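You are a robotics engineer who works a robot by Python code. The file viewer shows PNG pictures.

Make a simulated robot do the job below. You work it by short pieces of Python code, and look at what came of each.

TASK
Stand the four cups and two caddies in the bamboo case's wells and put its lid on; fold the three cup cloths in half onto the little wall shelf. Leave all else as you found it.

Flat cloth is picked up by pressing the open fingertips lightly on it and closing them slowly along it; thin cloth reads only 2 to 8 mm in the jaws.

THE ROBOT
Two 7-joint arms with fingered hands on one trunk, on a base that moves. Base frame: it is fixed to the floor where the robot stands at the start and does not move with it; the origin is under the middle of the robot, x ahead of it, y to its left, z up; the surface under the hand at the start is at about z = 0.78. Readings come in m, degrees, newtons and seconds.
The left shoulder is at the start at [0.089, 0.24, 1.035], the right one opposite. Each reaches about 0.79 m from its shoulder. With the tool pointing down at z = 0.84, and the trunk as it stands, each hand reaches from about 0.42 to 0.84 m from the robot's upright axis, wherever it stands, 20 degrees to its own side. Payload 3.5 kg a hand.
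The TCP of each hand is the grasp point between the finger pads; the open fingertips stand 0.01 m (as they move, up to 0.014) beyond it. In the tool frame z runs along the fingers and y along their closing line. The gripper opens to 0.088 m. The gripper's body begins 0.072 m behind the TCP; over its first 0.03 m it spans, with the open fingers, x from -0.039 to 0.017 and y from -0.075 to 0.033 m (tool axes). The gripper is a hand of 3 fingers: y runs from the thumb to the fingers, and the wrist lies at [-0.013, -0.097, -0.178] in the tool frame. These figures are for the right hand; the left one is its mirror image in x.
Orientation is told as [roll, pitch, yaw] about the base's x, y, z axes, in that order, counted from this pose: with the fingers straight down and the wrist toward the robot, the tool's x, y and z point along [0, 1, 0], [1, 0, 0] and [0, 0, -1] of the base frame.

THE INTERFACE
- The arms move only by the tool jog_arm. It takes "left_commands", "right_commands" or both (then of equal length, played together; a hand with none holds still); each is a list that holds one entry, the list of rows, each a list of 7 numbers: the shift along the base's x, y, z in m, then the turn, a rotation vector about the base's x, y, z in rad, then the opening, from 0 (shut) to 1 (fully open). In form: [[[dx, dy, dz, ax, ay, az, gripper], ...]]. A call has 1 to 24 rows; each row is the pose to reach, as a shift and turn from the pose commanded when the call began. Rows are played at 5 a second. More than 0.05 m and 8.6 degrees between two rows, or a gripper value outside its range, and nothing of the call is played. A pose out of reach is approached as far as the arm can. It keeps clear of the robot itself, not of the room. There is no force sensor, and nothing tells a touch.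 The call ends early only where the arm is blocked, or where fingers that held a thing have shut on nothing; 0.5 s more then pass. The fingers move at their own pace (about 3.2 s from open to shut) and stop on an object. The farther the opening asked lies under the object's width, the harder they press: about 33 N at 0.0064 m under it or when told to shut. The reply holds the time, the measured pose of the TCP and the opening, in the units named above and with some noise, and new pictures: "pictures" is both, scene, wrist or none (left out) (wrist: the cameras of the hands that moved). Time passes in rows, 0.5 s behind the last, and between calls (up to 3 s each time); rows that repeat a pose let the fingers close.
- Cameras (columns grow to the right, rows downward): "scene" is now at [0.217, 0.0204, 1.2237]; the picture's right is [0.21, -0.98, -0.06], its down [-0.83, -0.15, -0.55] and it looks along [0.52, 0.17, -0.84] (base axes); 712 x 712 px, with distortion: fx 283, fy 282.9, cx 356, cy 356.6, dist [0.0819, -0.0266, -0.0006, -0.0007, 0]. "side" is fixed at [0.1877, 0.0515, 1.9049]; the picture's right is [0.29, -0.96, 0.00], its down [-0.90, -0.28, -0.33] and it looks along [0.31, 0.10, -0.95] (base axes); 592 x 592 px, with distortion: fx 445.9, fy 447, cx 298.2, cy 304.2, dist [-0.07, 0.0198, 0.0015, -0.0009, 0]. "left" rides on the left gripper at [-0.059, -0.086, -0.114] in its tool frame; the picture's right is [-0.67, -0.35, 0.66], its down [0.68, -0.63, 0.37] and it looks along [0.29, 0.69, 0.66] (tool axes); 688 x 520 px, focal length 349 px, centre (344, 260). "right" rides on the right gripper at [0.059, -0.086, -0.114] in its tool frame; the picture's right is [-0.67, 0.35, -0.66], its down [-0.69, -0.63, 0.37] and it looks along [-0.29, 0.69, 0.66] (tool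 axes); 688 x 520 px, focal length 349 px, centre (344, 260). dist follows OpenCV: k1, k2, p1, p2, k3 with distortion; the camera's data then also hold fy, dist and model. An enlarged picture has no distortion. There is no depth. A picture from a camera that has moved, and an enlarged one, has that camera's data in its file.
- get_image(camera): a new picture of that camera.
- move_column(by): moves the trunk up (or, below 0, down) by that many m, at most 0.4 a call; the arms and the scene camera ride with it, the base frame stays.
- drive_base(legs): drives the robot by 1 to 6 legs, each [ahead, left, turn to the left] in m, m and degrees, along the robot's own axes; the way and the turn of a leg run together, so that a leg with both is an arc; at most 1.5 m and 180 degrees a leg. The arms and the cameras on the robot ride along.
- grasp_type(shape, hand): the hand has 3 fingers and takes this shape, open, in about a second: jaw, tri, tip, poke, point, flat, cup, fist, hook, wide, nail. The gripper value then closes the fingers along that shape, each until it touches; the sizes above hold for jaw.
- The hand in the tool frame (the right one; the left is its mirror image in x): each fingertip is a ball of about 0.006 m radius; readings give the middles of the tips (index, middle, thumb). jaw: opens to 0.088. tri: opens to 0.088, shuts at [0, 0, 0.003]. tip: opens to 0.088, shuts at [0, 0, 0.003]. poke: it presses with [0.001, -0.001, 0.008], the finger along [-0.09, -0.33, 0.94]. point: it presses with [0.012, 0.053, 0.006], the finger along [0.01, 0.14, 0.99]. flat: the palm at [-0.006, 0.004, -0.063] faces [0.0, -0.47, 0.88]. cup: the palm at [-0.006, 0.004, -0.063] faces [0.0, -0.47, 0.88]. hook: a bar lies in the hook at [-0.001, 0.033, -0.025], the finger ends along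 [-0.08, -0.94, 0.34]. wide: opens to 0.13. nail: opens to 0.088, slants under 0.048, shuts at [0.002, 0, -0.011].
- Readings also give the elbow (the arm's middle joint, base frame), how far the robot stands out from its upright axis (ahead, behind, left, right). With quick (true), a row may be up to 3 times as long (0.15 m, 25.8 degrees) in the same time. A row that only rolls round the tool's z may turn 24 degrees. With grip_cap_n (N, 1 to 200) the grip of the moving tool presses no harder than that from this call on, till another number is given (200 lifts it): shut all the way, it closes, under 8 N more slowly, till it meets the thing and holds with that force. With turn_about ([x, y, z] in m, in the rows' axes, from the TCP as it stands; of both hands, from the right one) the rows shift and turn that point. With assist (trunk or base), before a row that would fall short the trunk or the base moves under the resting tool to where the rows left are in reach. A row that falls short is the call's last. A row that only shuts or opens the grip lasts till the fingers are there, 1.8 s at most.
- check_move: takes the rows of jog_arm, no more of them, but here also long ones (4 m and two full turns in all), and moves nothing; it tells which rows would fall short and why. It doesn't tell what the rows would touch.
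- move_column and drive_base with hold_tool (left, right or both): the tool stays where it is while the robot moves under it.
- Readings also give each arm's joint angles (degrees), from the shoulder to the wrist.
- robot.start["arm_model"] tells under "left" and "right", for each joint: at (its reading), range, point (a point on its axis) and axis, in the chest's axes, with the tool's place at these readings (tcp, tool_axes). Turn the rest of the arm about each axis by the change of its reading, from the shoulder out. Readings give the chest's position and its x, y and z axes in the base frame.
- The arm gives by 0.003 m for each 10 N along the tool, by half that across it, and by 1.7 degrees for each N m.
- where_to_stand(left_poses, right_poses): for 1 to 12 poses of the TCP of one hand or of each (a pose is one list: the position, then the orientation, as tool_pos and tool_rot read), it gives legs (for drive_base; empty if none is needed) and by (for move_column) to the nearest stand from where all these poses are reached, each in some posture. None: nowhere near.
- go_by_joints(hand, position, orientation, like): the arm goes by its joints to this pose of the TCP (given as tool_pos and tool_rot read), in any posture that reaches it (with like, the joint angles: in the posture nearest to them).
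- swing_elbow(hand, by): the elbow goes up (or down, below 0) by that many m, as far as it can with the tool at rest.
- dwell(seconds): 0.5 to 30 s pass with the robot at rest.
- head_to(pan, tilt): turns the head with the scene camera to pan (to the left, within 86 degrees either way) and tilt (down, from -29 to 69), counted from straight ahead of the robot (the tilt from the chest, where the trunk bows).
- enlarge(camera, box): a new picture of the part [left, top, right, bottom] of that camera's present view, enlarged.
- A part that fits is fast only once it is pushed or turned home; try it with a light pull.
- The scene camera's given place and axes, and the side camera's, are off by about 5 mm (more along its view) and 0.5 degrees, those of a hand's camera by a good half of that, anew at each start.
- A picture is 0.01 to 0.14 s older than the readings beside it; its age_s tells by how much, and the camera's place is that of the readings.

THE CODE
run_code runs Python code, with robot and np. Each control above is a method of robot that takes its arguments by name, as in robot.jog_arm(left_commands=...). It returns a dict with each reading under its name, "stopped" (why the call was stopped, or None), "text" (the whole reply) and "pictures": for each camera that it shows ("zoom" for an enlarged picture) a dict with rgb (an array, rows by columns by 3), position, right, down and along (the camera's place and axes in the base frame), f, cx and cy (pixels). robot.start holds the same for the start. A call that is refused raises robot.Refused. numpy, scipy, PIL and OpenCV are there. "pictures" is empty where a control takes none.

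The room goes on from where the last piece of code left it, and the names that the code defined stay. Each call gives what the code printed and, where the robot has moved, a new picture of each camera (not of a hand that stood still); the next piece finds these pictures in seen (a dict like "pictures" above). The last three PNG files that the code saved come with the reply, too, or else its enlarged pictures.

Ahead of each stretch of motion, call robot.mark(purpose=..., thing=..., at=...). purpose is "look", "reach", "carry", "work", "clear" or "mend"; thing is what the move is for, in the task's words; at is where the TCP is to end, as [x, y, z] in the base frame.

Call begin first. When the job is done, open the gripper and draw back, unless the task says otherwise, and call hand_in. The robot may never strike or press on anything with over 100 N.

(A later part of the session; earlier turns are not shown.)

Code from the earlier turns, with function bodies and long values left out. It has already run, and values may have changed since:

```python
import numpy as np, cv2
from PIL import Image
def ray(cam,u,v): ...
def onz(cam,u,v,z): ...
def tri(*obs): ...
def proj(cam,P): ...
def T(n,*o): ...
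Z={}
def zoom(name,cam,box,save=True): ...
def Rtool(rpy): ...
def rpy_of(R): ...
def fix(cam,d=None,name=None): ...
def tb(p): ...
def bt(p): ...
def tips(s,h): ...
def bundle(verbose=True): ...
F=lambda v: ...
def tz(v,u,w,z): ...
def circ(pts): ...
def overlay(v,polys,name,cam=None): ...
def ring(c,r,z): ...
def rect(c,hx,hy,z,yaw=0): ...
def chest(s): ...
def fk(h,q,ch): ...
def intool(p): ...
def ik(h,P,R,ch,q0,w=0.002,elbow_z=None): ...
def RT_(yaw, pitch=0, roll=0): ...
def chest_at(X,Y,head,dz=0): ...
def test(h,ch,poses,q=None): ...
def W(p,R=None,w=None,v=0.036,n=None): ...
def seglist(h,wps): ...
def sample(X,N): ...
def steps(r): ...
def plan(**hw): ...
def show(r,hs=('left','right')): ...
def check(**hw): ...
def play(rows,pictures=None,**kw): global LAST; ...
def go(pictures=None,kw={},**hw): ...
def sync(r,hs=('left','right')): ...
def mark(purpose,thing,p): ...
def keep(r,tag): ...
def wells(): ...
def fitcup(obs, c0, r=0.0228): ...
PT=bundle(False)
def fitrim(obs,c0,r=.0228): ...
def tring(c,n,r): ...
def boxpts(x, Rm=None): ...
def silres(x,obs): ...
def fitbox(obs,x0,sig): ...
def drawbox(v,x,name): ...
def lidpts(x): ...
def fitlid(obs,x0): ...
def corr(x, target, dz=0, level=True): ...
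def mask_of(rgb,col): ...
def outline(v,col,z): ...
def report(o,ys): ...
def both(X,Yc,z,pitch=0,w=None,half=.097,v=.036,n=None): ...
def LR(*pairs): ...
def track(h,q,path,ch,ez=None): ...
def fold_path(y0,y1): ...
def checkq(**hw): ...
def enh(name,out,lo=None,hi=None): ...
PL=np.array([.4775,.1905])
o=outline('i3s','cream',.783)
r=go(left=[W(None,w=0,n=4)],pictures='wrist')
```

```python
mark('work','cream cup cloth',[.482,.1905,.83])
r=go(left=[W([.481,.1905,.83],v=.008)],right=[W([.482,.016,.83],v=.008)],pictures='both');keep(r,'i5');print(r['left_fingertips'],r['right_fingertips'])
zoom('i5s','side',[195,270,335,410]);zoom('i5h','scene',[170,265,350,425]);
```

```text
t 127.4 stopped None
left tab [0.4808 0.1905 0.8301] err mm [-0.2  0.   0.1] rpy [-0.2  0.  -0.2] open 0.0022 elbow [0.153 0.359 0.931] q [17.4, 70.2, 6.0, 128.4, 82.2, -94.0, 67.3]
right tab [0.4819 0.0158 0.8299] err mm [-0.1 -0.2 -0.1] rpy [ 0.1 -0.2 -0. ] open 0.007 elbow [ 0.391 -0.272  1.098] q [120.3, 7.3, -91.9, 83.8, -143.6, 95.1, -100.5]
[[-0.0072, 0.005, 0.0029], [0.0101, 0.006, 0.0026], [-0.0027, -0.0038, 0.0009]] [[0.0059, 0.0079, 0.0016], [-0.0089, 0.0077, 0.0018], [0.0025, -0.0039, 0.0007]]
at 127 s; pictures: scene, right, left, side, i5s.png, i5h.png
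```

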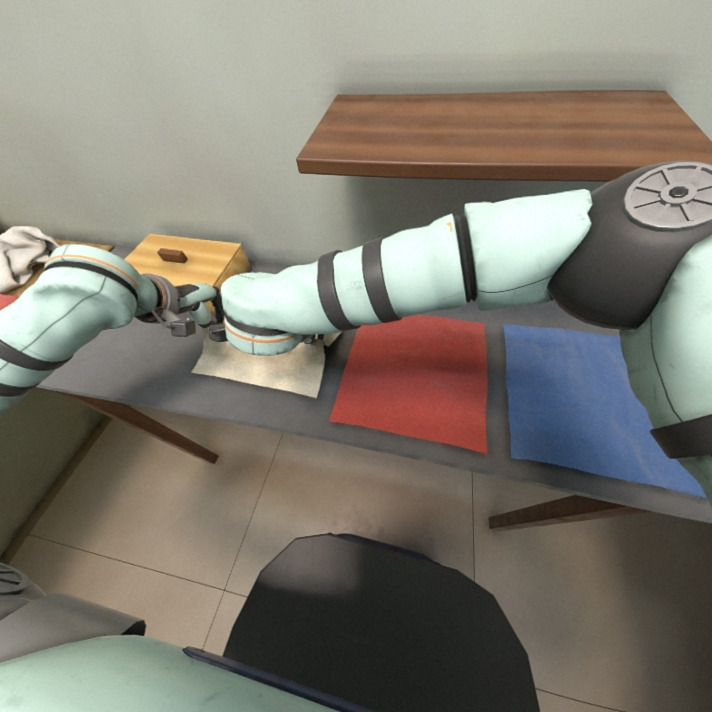

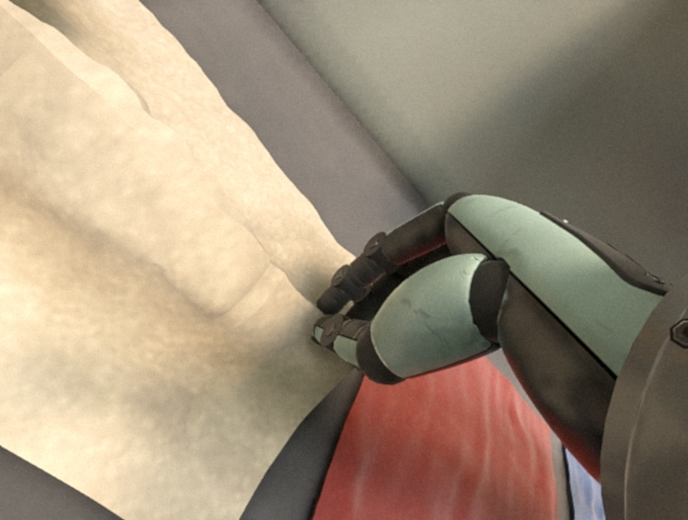

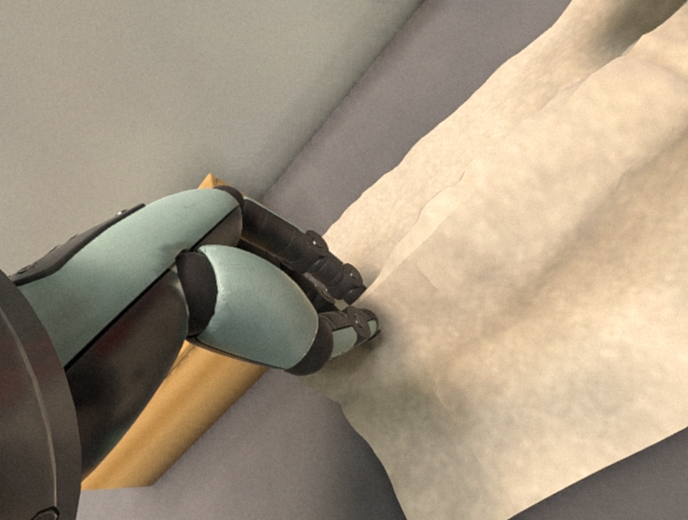

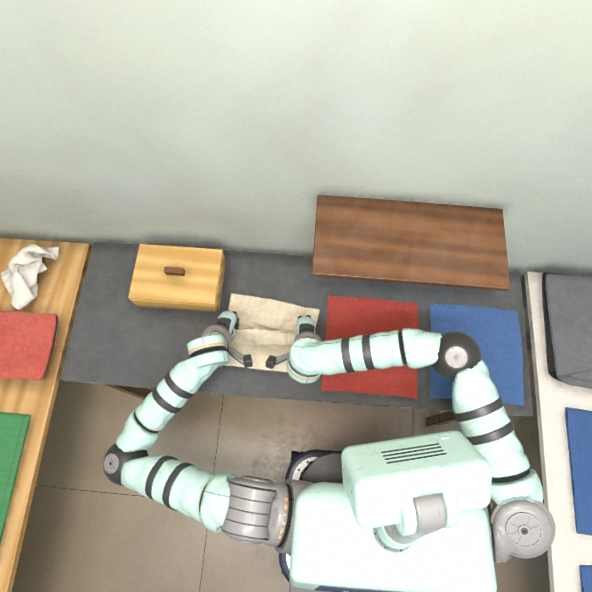

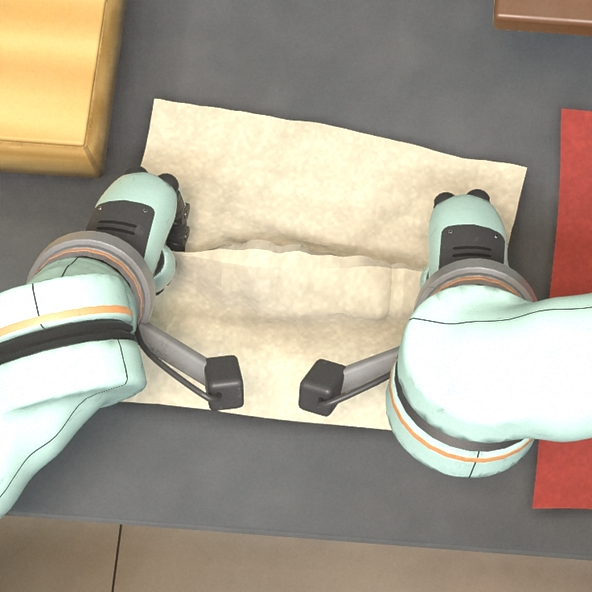

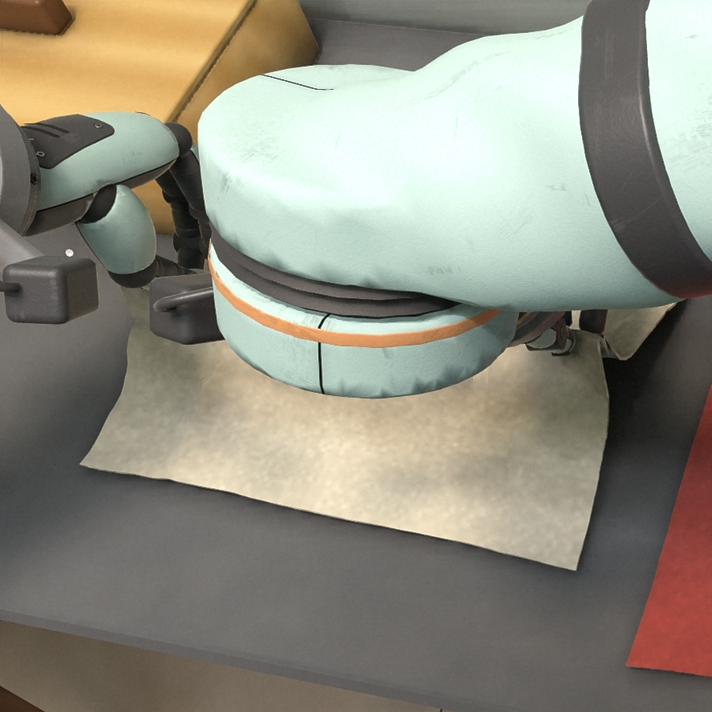

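```python
print('BL,BR',[tz('i5s',*q,.783) for q in[(154,98),(527,167),(200,105),(470,158)]],'FL,FR',[tz('i5h',*q,.783) for q in[(79,463),(577,570),(150,476),(510,553)]])
print('ridge',[tz('i5s',*q,.825) for q in[(190,251),(250,241),(310,250),(380,261),(420,268)]])
```

```text
BL,BR [array([0.5959, 0.2163, 0.783 ]), array([ 0.5695, -0.0225,  0.783 ]), array([0.5936, 0.1866, 0.783 ]), array([0.5724, 0.0135, 0.783 ])] FL,FR [array([0.4023, 0.2363, 0.783 ]), array([ 0.395, -0.007,  0.783]), array([0.4023, 0.1995, 0.783 ]), array([0.397 , 0.0237, 0.783 ])]
ridge [array([0.4865, 0.1746, 0.825 ]), array([0.4956, 0.1398, 0.825 ]), array([0.493 , 0.1037, 0.825 ]), array([0.4897, 0.0617, 0.825 ]), array([0.4874, 0.0377, 0.825 ])]
at 127 s; pictures: none, as the robot has not moved
```

```python
mark('mend','cream cup cloth',[.497,.198,.80])
r=go(left=[W([.481,.1905,.812],n=3),W([.484,.193,.812],w=.024,n=4),W([.496,.198,.814],w=.046,n=4)],pictures='both');keep(r,'i6');print(r['left_fingertips'])
zoom('i6s','side',[195,270,335,410]);zoom('i6h','scene',[170,265,350,425]);zoom('i6l','left',[270,180,500,440]);
```

```text
t 130.3 stopped None
left tab [0.4964 0.1985 0.8138] err mm [ 0.4  0.5 -0.2] rpy [-0.1  0.  -0.2] open 0.044 elbow [0.159 0.352 0.915] q [19.0, 66.9, 3.7, 124.0, 79.0, -92.4, 62.9]
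[[-0.0055, 0.0288, 0.0028], [0.0088, 0.0281, 0.0031], [0.0008, -0.0295, 0.0021]]
at 130 s; pictures: scene, left, side, i6s.png, i6h.png, i6l.png
```

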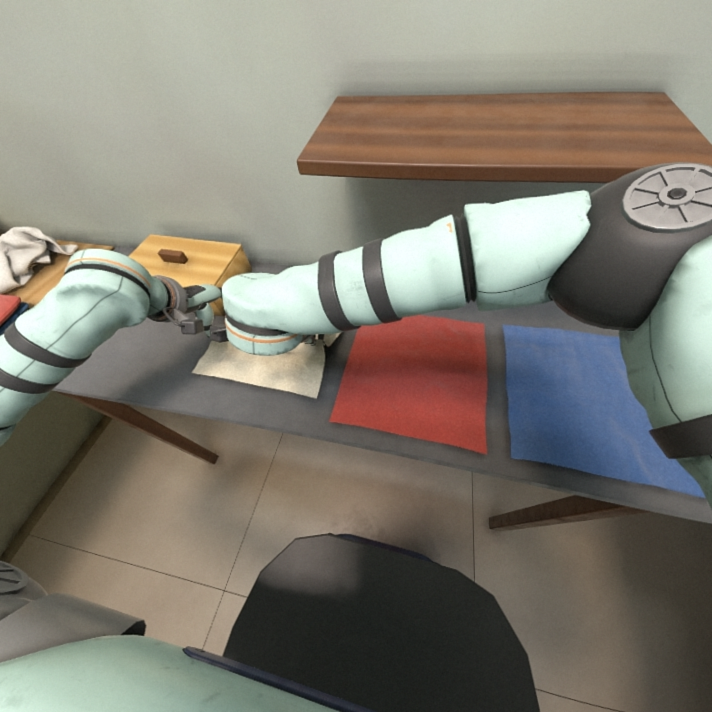

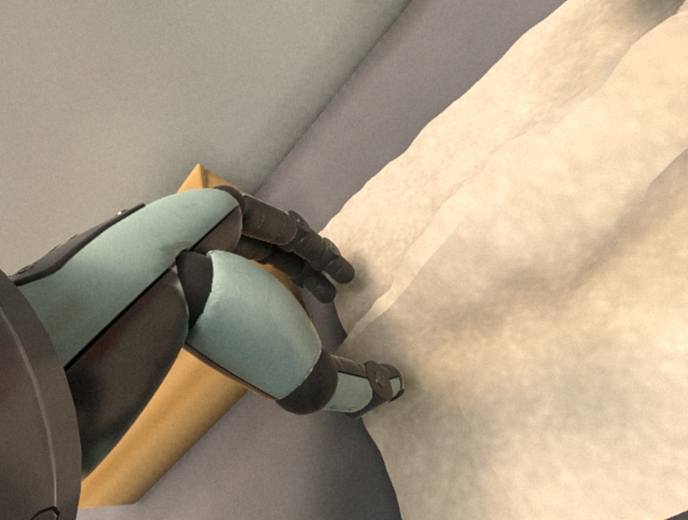

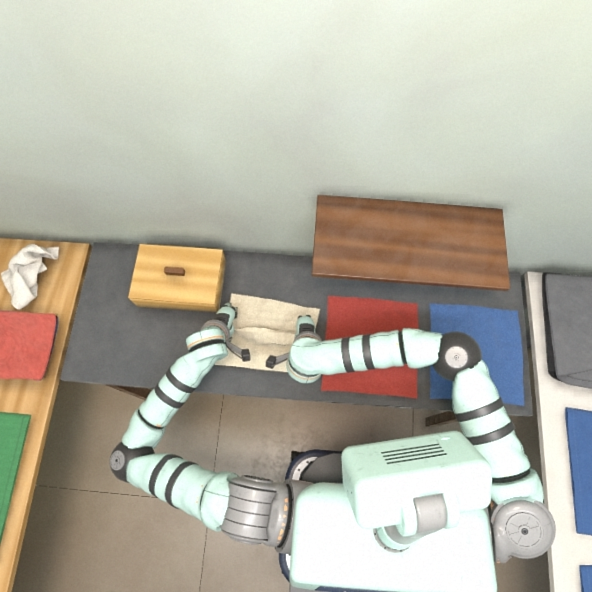

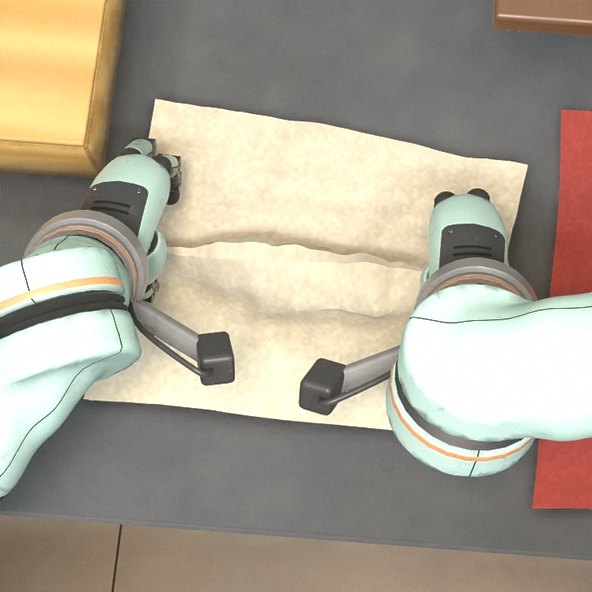

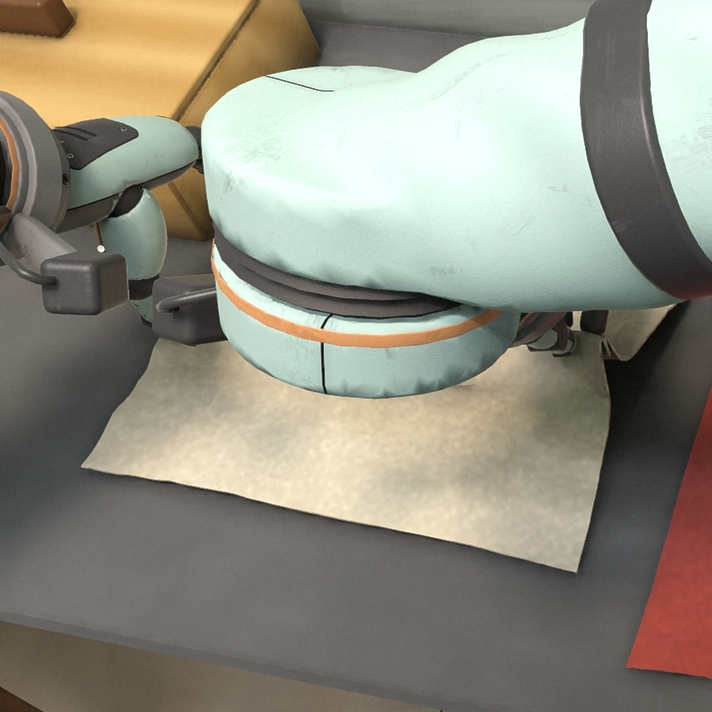

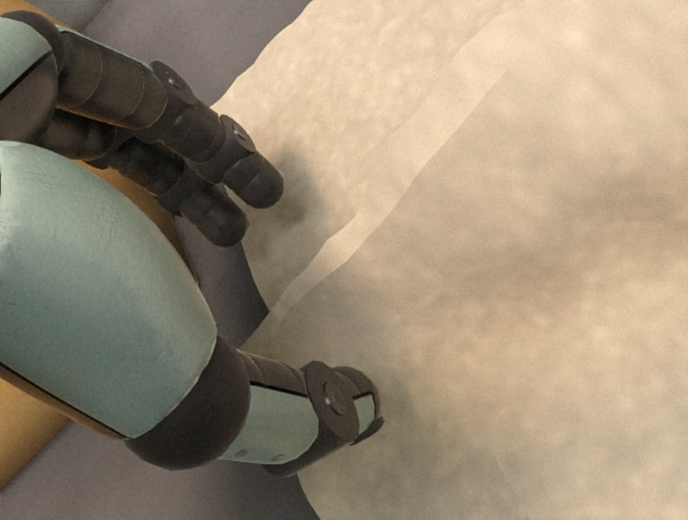

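```python
def ony(v,u,w,y):
    o,d=ray(F(v),u,w);o=tb(o);d=tb(d);return o+d*(y-o[1])/d[1]
print('edges',[tz('i6s',*q,.783) for q in[(155,99),(200,105),(84,399),(150,403)]])
# crest: intersect the hand-camera rays with the crest line seen from above
for q in[(275,305),(330,240),(360,207),(400,140)]:
    best=None
    for z in np.arange(.785,.84,.001):
        p=tz('i6l',*q,z);u,w=proj(F('i6s'),bt(p))[0];e=w-np.interp(u,[120,168,190,230,270,310],[246,246,247,241,242,249])
        if best is None or abs(e)<abs(best[0]): best=(e,p,u)
    print(q,best)
```

```text
edges [array([0.5953, 0.2156, 0.783 ]), array([0.5936, 0.1866, 0.783 ]), array([0.401 , 0.2331, 0.783 ]), array([0.4019, 0.1933, 0.783 ])]
(275, 305) (np.float64(0.023293517230854377), array([0.489 , 0.1991, 0.82  ]), np.float64(150.77199284063846))
(330, 240) (np.float64(0.1971352213156763), array([0.4892, 0.1804, 0.823 ]), np.float64(181.27633543482438))
(360, 207) (np.float64(-0.3537798087727424), array([0.4908, 0.172 , 0.822 ]), np.float64(195.87159613115097))
(400, 140) (np.float64(0.3758096062875893), array([0.4927, 0.1572, 0.826 ]), np.float64(220.14284133527295))
at 130 s; pictures: none, as the robot has not moved
```

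```python
def dist_poly(pt,poly):
    poly=np.array(poly,float);a=poly[:-1];b=poly[1:];t=np.clip(((pt-a)*(b-a)).sum(1)/((b-a)**2).sum(1),0,1);return np.linalg.norm(a+t[:,None]*(b-a)-pt,axis=1).min()
def match(v1,pts,v2,poly,zs=np.arange(.775,.84,.0005)):
    out=[]
    for q in pts:
        c=[(dist_poly(proj(F(v2),bt(tz(v1,*q,z)))[0],poly),z) for z in zs];d,z=min(c);out.append(tz(v1,*q,z));print(q,out[-1],round(d,1))
    return np.array(out)
match('i6h',[(98,435),(112,408),(128,392),(142,375),(152,352),(158,340)],'i6_left',[(402,519),(398,495),(383,455),(363,420),(345,385),(335,350),(347,335)])
zoom('i6l2','left',[290,280,440,520]);zoom('i6h2','scene',[180,310,250,390]);zoom('i6l3','left',[300,0,688,330],save=False);enh('i6l3','e3.png')
```

```text
(98, 435) [0.4222 0.2431 0.775 ] 40.7
(112, 408) [0.4324 0.2352 0.7855] 6.3
(128, 392) [0.4378 0.2249 0.794 ] 0.1
(142, 375) [0.4503 0.2268 0.7895] 0.0
(152, 352) [0.4616 0.2257 0.793 ] 0.0
(158, 340) [0.4702 0.2284 0.7905] 0.0
at 130 s; pictures: i6l2.png, i6h2.png, e3.png
```

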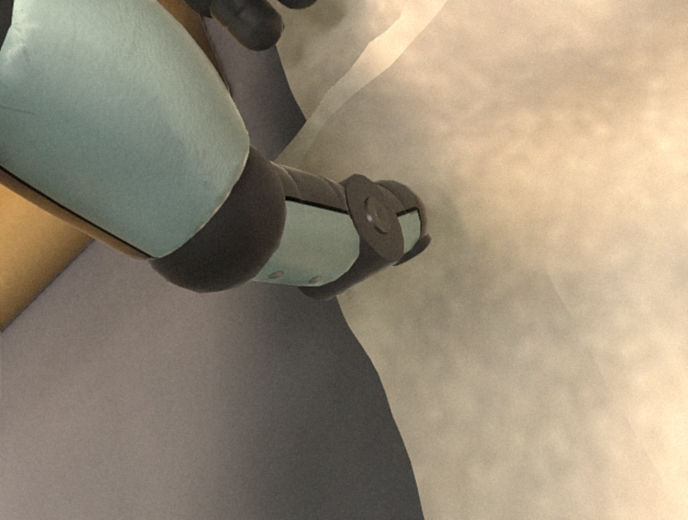

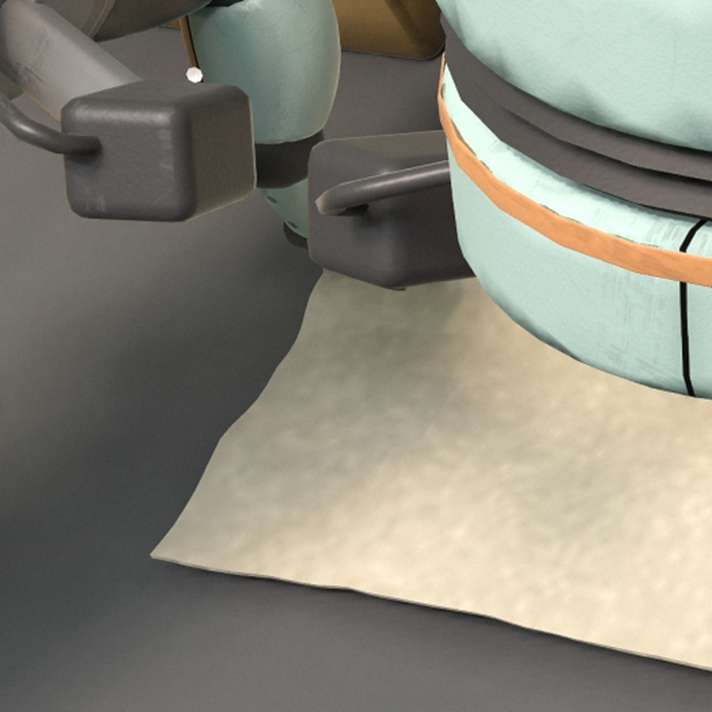

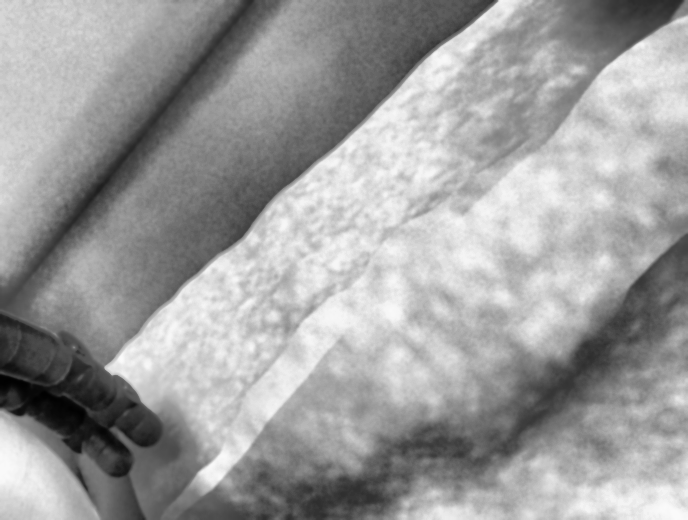

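```python
r=go(left=[W([.498,.193,.80],w=.036,n=3),W([.498,.193,.7884],n=3),W([.511,.193,.7884],w=.004,n=8),W(None,w=0,n=1)],pictures='both');keep(r,'i7');print(r['left_fingertips'])
zoom('i7s','side',[195,270,335,410]);zoom('i7l','left',[270,180,500,440]);
report(outline('i7s','cream',.783),[.205,.19,.17,.11])
```

```text
t 134.3 stopped None
left tab [0.5099 0.1931 0.7899] err mm [-1.1  0.1  1.5] rpy [-0.2  0.  -0.2] open 0.0062 elbow [0.168 0.341 0.899] q [21.3, 63.5, -0.9, 120.6, 74.1, -90.3, 60.9]
[[-0.0013, 0.0083, 0.0026], [0.0087, 0.005, 0.001], [-0.0002, -0.0036, 0.001]]
  y 0.205: 0.4168 0.5967 mid 0.5068 len 0.1799
  y 0.190: 0.4157 0.5953 mid 0.5055 len 0.1796
  y 0.170: 0.4147 0.5940 mid 0.5044 len 0.1793
  y 0.110: 0.4066 0.5884 mid 0.4975 len 0.1818
  sides 0.184 0.0389
at 134 s; pictures: scene, left, side, i7s.png, i7l.png
```

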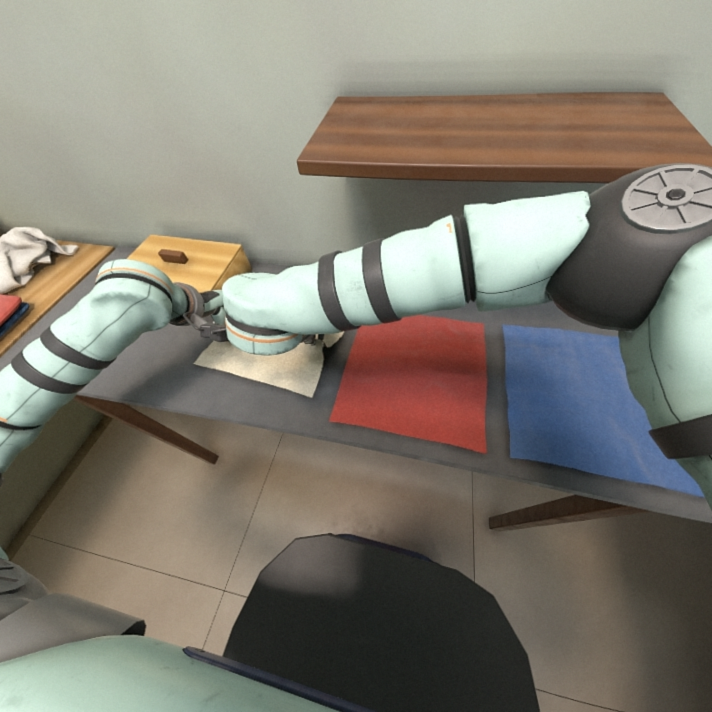

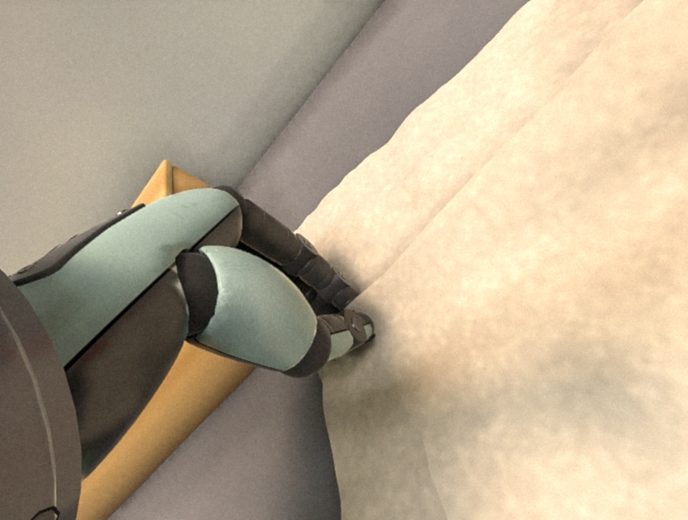

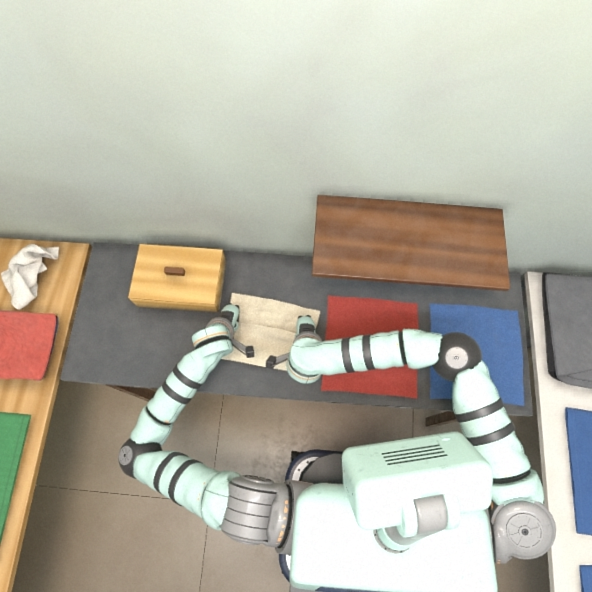

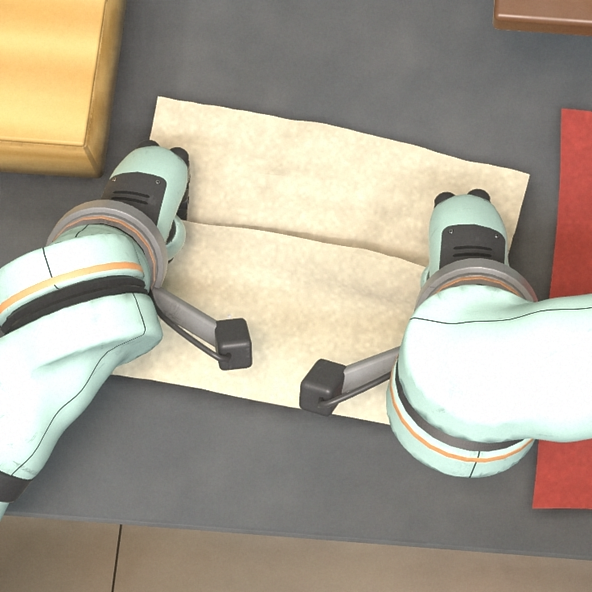

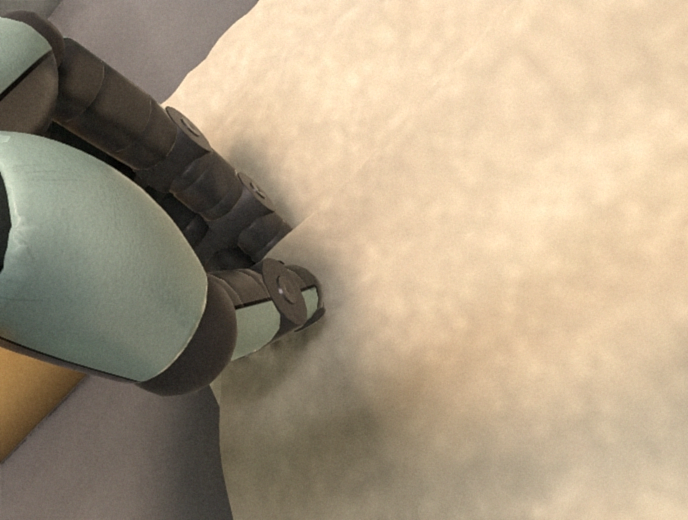

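```python
mark('work','cream cup cloth',[.483,.198,.94])
r=go(left=[W([.497,.196,.835],v=.012),W([.483,.197,.885],v=.018),W([.483,.197,.945],v=.022)],right=[W([.484,.015,.845]),W([.483,.014,.885]),W([.483,.014,.945])],pictures='both');keep(r,'i8');print(r['left_fingertips'],r['right_fingertips'])
zoom('i8s','side',[195,270,335,410]);zoom('i8h','scene',[150,230,370,410]);
```

```text
t 137.1 stopped None
left tab [0.4828 0.197  0.9448] err mm [-0.2  0.  -0.2] rpy [-0.2  0.  -0.1] open 0.0049 elbow [0.174 0.372 1.016] q [26.9, 84.6, 12.5, 125.1, 104.6, -100.9, 72.0]
right tab [0.4831 0.0143 0.9453] err mm [0.1 0.3 0.3] rpy [ 0.  -0.2 -0. ] open 0.007 elbow [ 0.375 -0.284  1.171] q [131.6, 13.1, -85.9, 83.2, -133.5, 99.9, -110.5]
[[-0.0021, 0.009, 0.002], [0.0087, 0.005, 0.001], [0.0002, -0.0028, 0.0004]] [[0.0059, 0.0079, 0.0016], [-0.0089, 0.0077, 0.0018], [0.0025, -0.0039, 0.0007]]
at 139 s; pictures: scene, right, left, side, i8s.png, i8h.png
```

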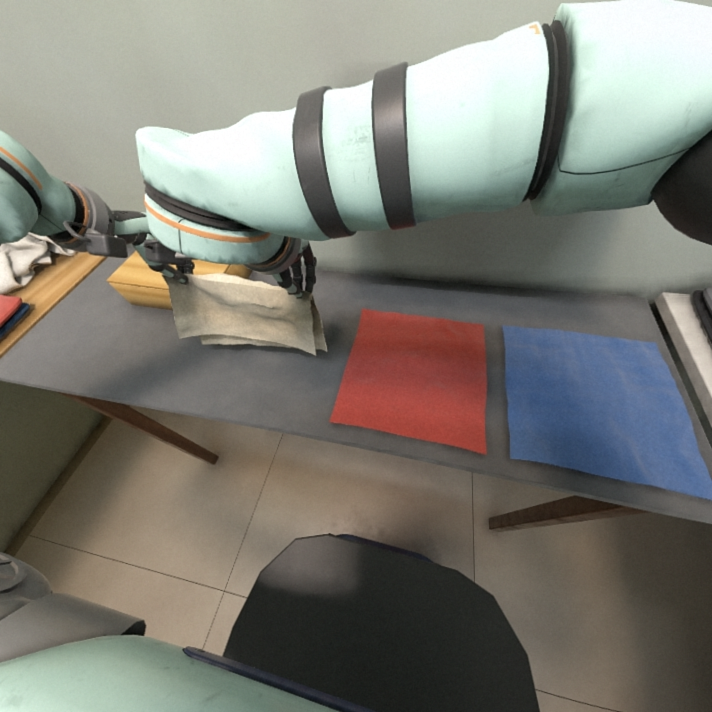

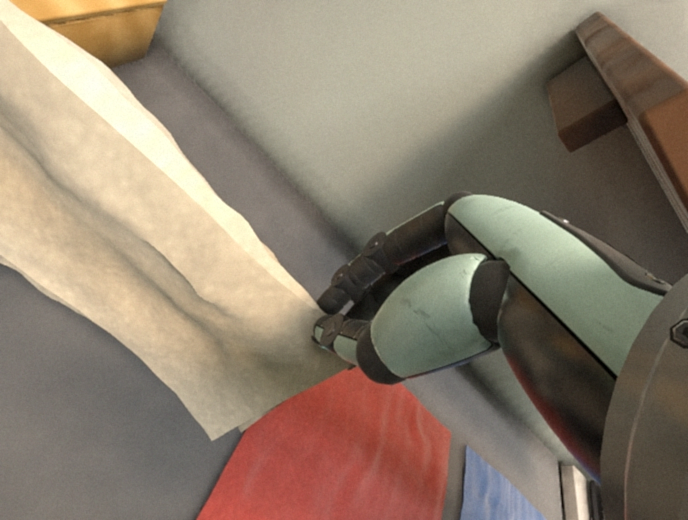

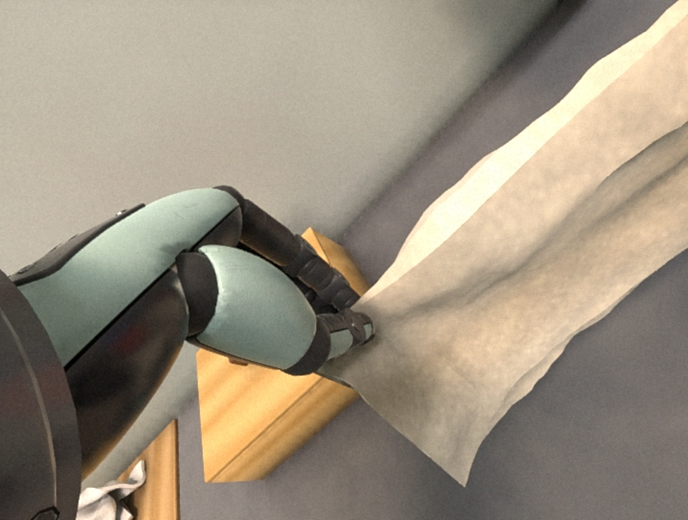

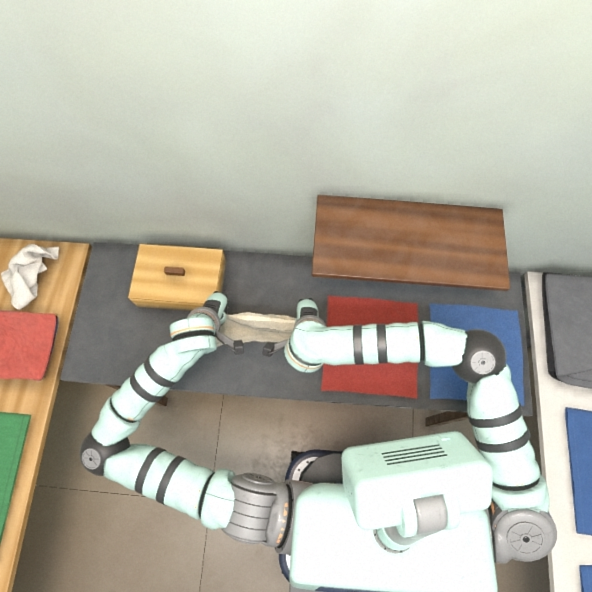

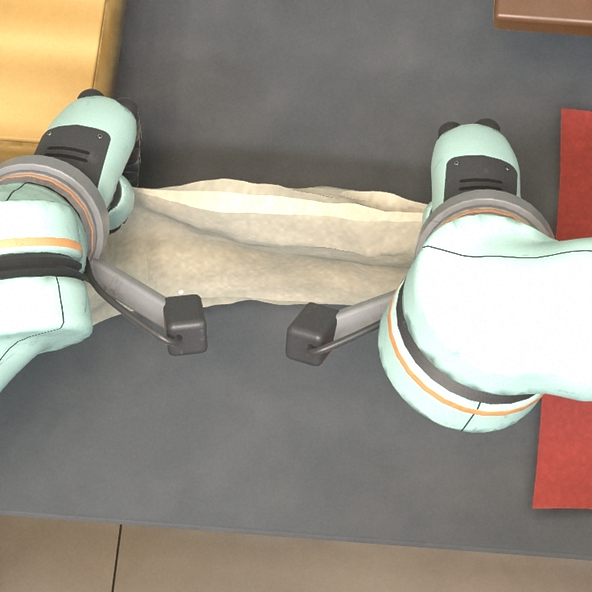

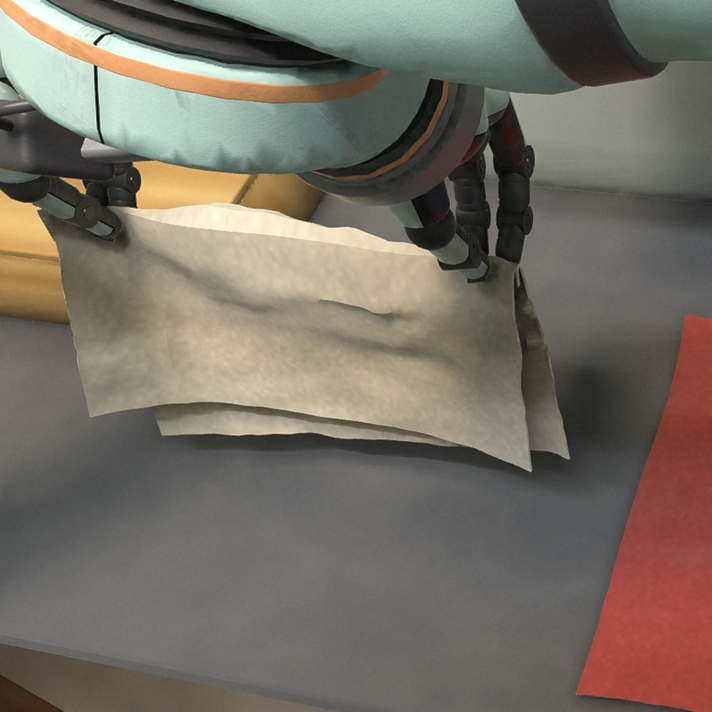

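```python
def kseen(tag):
    for c in seen: seen[c]['cam']=c;Z[tag+'_'+c]=seen[c]
kseen('i9')
def TT(n,*o):
    p,e=tri(*[(F(v),u,w) for v,u,w in o]);print(n,tb(p),e);return tb(p)
TT('near L',('i8h',89,417),('i9_left',464,487));TT('near R',('i8h',532,471),('i9_right',211,440));TT('far R',('i8h',570,459),('i9_right',240,431))
def onx(v,u,w,x):
    o,d=ray(F(v),u,w);o=tb(o);d=tb(d);return o+d*(x-o[0])/d[0]
for X in(.47,.48,.49,.50): print(X,'far L',onx('i8h',162,436,X),'far mid',onx('i8h',350,437,X),'near mid',onx('i8h',280,409,X))
print('top L',onx('i8h',37,210,.483),'top R',onx('i8h',519,265,.483))
```

```text
near L [0.4253 0.226  0.8599] [0.0, 0.0]
near R [ 0.4444 -0.001   0.843 ] [0.0003, 0.0003]
far R [ 0.4583 -0.0158  0.8374] [0.0002, 0.0002]
0.47 far L [0.47   0.2582 0.7735] far mid [0.47   0.1206 0.8067] near mid [0.47   0.156  0.8244]
0.48 far L [0.48   0.2739 0.7558] far mid [0.48   0.1308 0.7902] near mid [0.48   0.1676 0.8087]
0.49 far L [0.49   0.2896 0.7381] far mid [0.49   0.1411 0.7738] near mid [0.49   0.1793 0.793 ]
0.5 far L [0.5    0.3052 0.7204] far mid [0.5    0.1514 0.7574] near mid [0.5    0.191  0.7773]
top L [0.483  0.2351 0.943 ] top R [ 0.483  -0.0025  0.9448]
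at 139 s; pictures: none, as the robot has not moved
```

```python
YS=-.195;H=.0915
B=lambda X,Y,z,p=0,w=None,v=.036,n=None:both(X,Y,z,p,w,H,v,n)
carry=[B(.478,.02,1.02,2,v=.034),B(.485,-.12,1.15,4,v=.034),B(.52,-.18,1.222,4,v=.028),B(.585,YS,1.212,4,v=.018)]
lay=[B(.597,YS,1.187,4,v=.01),B(.623,YS,1.161,4,v=.012),B(.649,YS,1.131,4,v=.012),B(.668,YS,1.108,4,v=.012),B(.679,YS,1.097,4,v=.008)]
checkq(**LR(*carry,*lay))
```

```text
34 every row is in reach
at 139 s; pictures: scene, side
```

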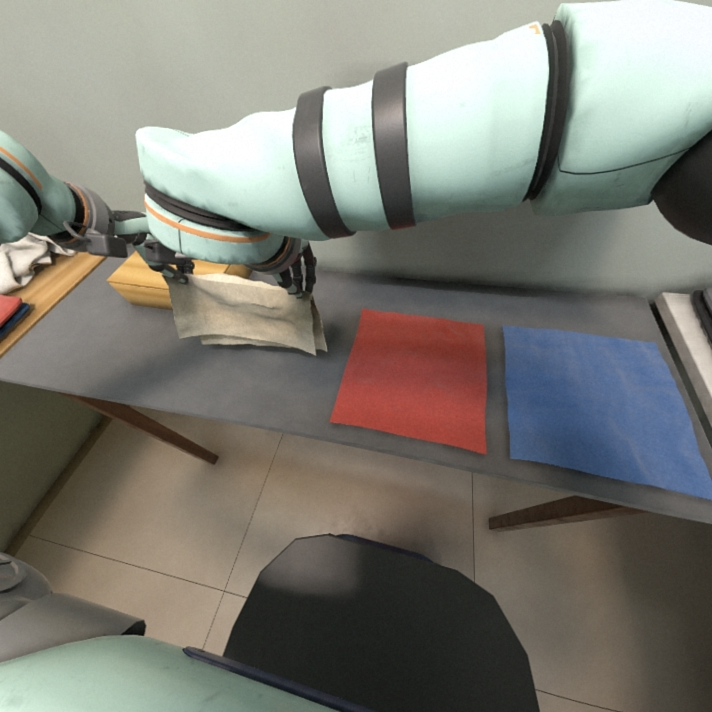

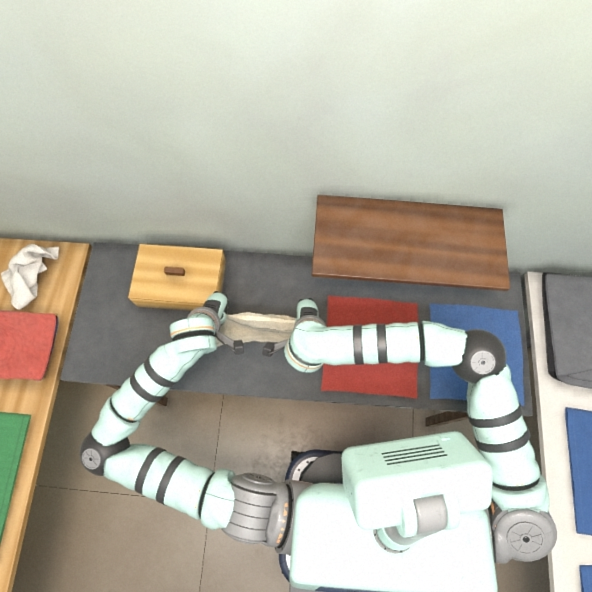

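```python
mark('carry','cream cup cloth',[.679,YS+H,1.097])
r=go(**LR(*carry),pictures='both');keep(r,'j1');print(r['left_fingertips'],r['right_fingertips'])
zoom('j1s','side',[310,170,510,330]);
```

```text
t 143.2 stopped None
left tab [ 0.5861 -0.1031  1.2116] err mm [ 1.1  0.4 -0.4] rpy [-0.1 -3.9  0.2] open 0.0049 elbow [0.376 0.113 1.207] q [128.2, 41.6, -49.8, 72.3, 119.9, -136.1, 104.0]
right tab [ 0.5856 -0.2872  1.2119] err mm [ 0.6 -0.7 -0.1] rpy [ 0.1 -4.3 -0.1] open 0.007 elbow [ 0.311 -0.504  1.262] q [144.8, 59.5, -84.4, 79.4, -119.2, 105.3, -161.7]
[[-0.0022, 0.0089, 0.0029], [0.0087, 0.005, 0.001], [0.0002, -0.0028, 0.0004]] [[0.0059, 0.0079, 0.0016], [-0.0089, 0.0077, 0.0018], [0.0025, -0.0039, 0.0007]]
at 144 s; pictures: scene, right, left, side, j1s.png
```

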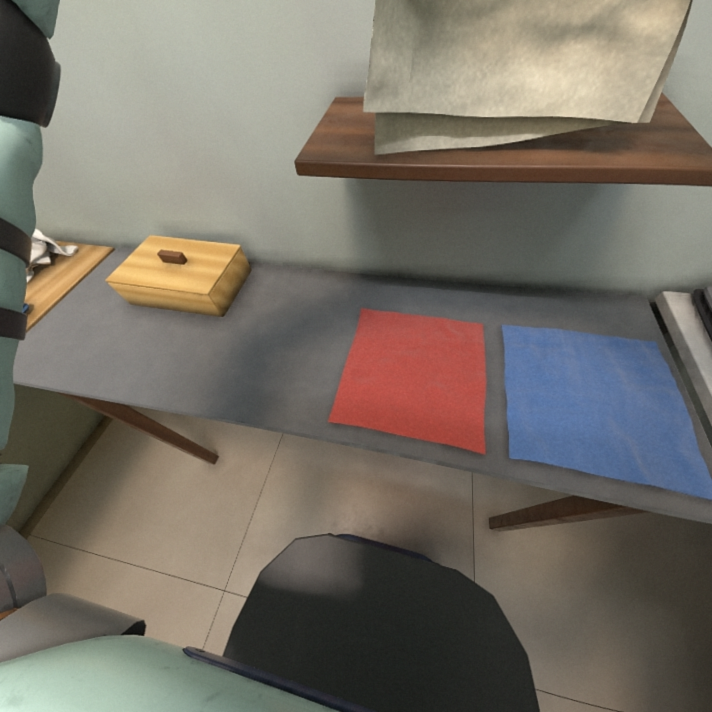

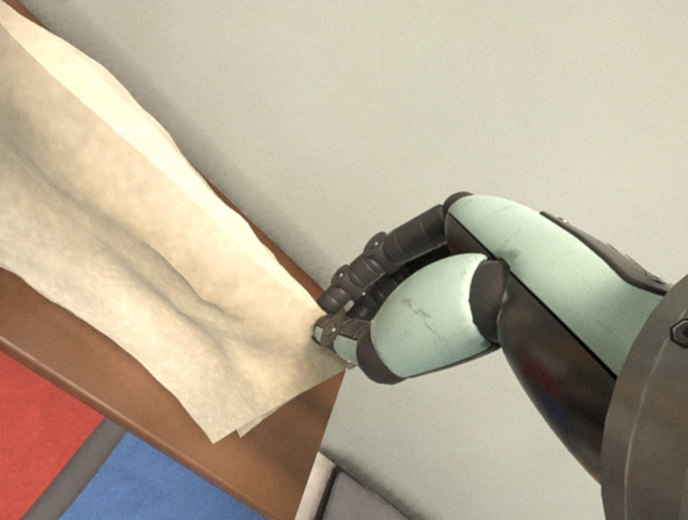

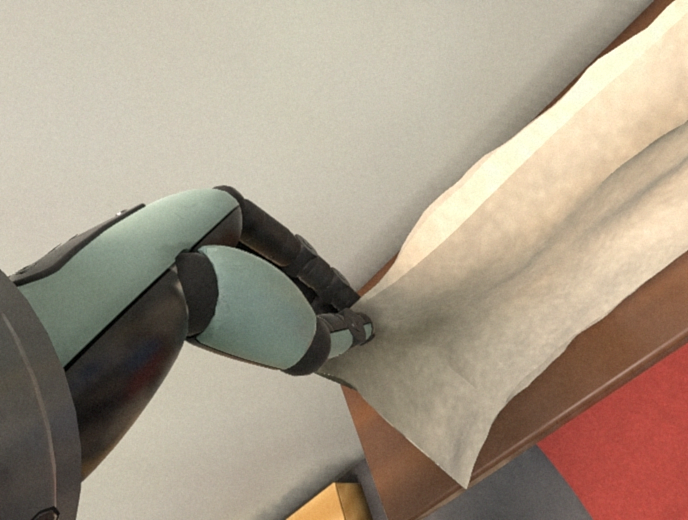

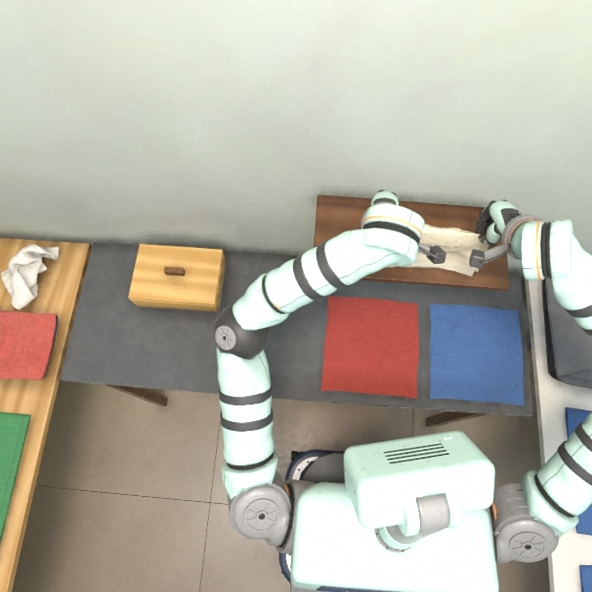

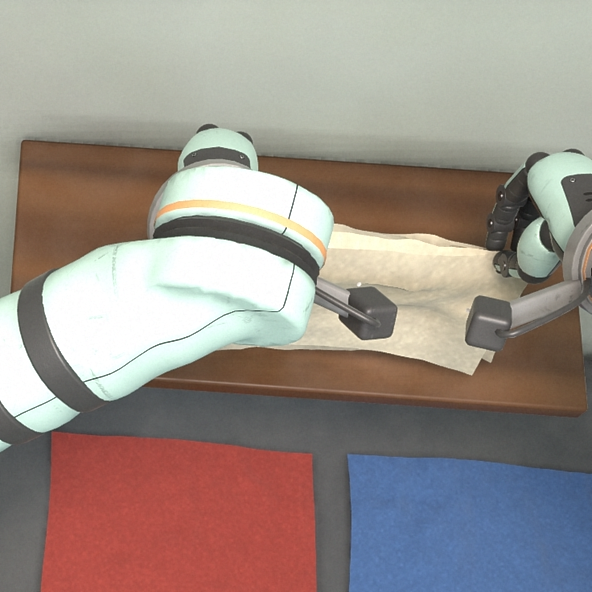

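```python
kseen('j2')
zoom('j2h','scene',[345,0,705,180]);zoom('j2l','left',[290,230,560,510]);zoom('j2r','right',[170,250,420,460])
TT('near L',('j2_scene',364,111),('j2_left',467,489));TT('near R',('j2_scene',638,123),('j2_right',213,443));TT('far R',('j2_scene',650,121),('j2_right',240,436))
for X in(.54,.55,.56,.57): print(X,'far L',onx('j2_scene',375,153,X),'far mid',onx('j2_scene',520,141,X),'near mid',onx('j2_scene',520,116,X))
```

```text
near L [ 0.5321 -0.0764  1.1258] [0.0002, 0.0002]
near R [ 0.5529 -0.3027  1.1098] [0.0006, 0.0006]
far R [ 0.5647 -0.3161  1.1073] [0.0006, 0.0006]
0.54 far L [ 0.54   -0.0849  1.0913] far mid [ 0.54   -0.2147  1.1019] near mid [ 0.54   -0.2077  1.1192]
0.55 far L [ 0.55   -0.083   1.0871] far mid [ 0.55   -0.2168  1.098 ] near mid [ 0.55   -0.2096  1.1159]
0.56 far L [ 0.56   -0.0811  1.083 ] far mid [ 0.56   -0.2189  1.0942] near mid [ 0.56   -0.2114  1.1126]
0.57 far L [ 0.57   -0.0792  1.0788] far mid [ 0.57   -0.221   1.0904] near mid [ 0.57   -0.2133  1.1093]
at 144 s; pictures: j2h.png, j2l.png, j2r.png
```

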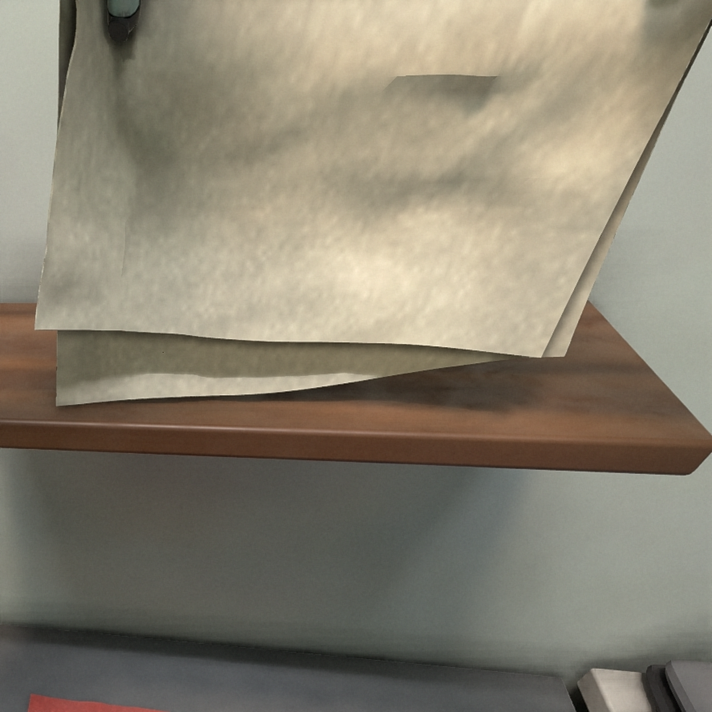

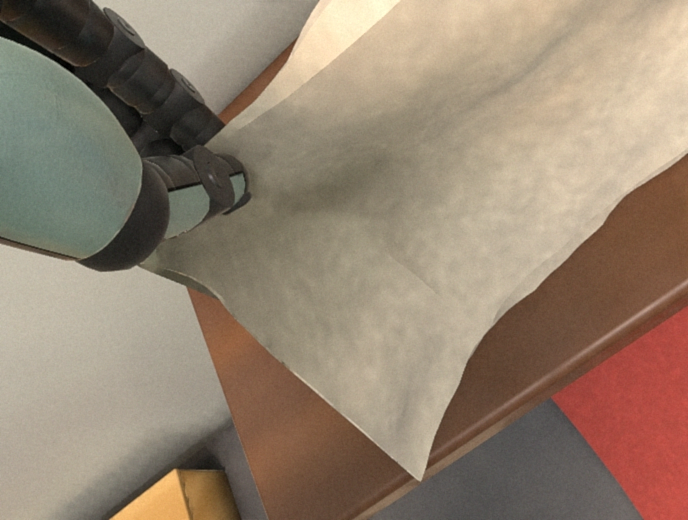

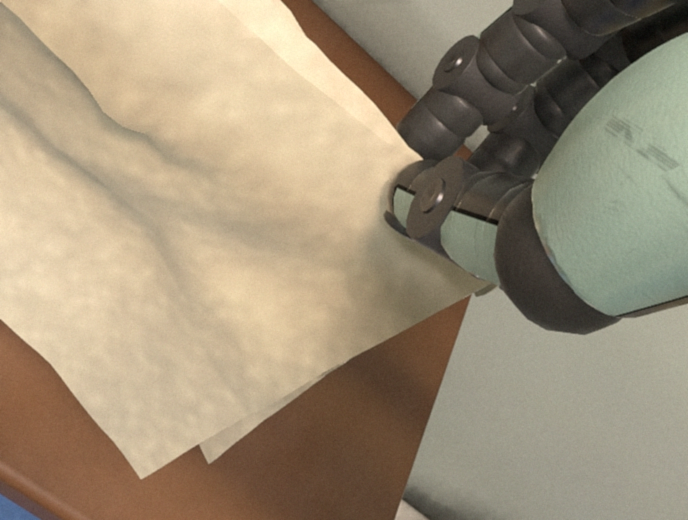

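```python
mark('work','cream cup cloth',[.678,YS+H,1.104])
lay=[B(.599,YS,1.190,4,v=.01),B(.626,YS,1.164,4,v=.012),B(.652,YS,1.138,4,v=.012),B(.671,YS,1.118,4,v=.012),B(.679,YS,1.106,4,v=.008)]
r=go(**LR(*lay),pictures='both');keep(r,'j3');print(r['left_fingertips'],r['right_fingertips'])
zoom('j3s','side',[310,170,510,330]);zoom('j3h','scene',[335,40,695,200]);
```

```text
t 147.6 stopped None
left tab [ 0.6795 -0.1032  1.1056] err mm [ 0.5  0.3 -0.4] rpy [-0.  -3.9  0.2] open 0.0049 elbow [0.409 0.098 1.129] q [113.4, 34.4, -45.4, 64.9, 93.5, -118.1, 85.6]
right tab [ 0.6793 -0.2868  1.1054] err mm [ 0.3 -0.3 -0.6] rpy [ 0.1 -4.3 -0.1] open 0.007 elbow [ 0.361 -0.49   1.205] q [129.6, 53.5, -84.3, 72.7, -121.6, 89.0, -156.4]
[[-0.0022, 0.0089, 0.0029], [0.0087, 0.005, 0.001], [0.0002, -0.0028, 0.0004]] [[0.0059, 0.0079, 0.0016], [-0.0089, 0.0077, 0.0018], [0.0025, -0.0039, 0.0007]]
at 148 s; pictures: scene, right, left, side, j3s.png, j3h.png
```

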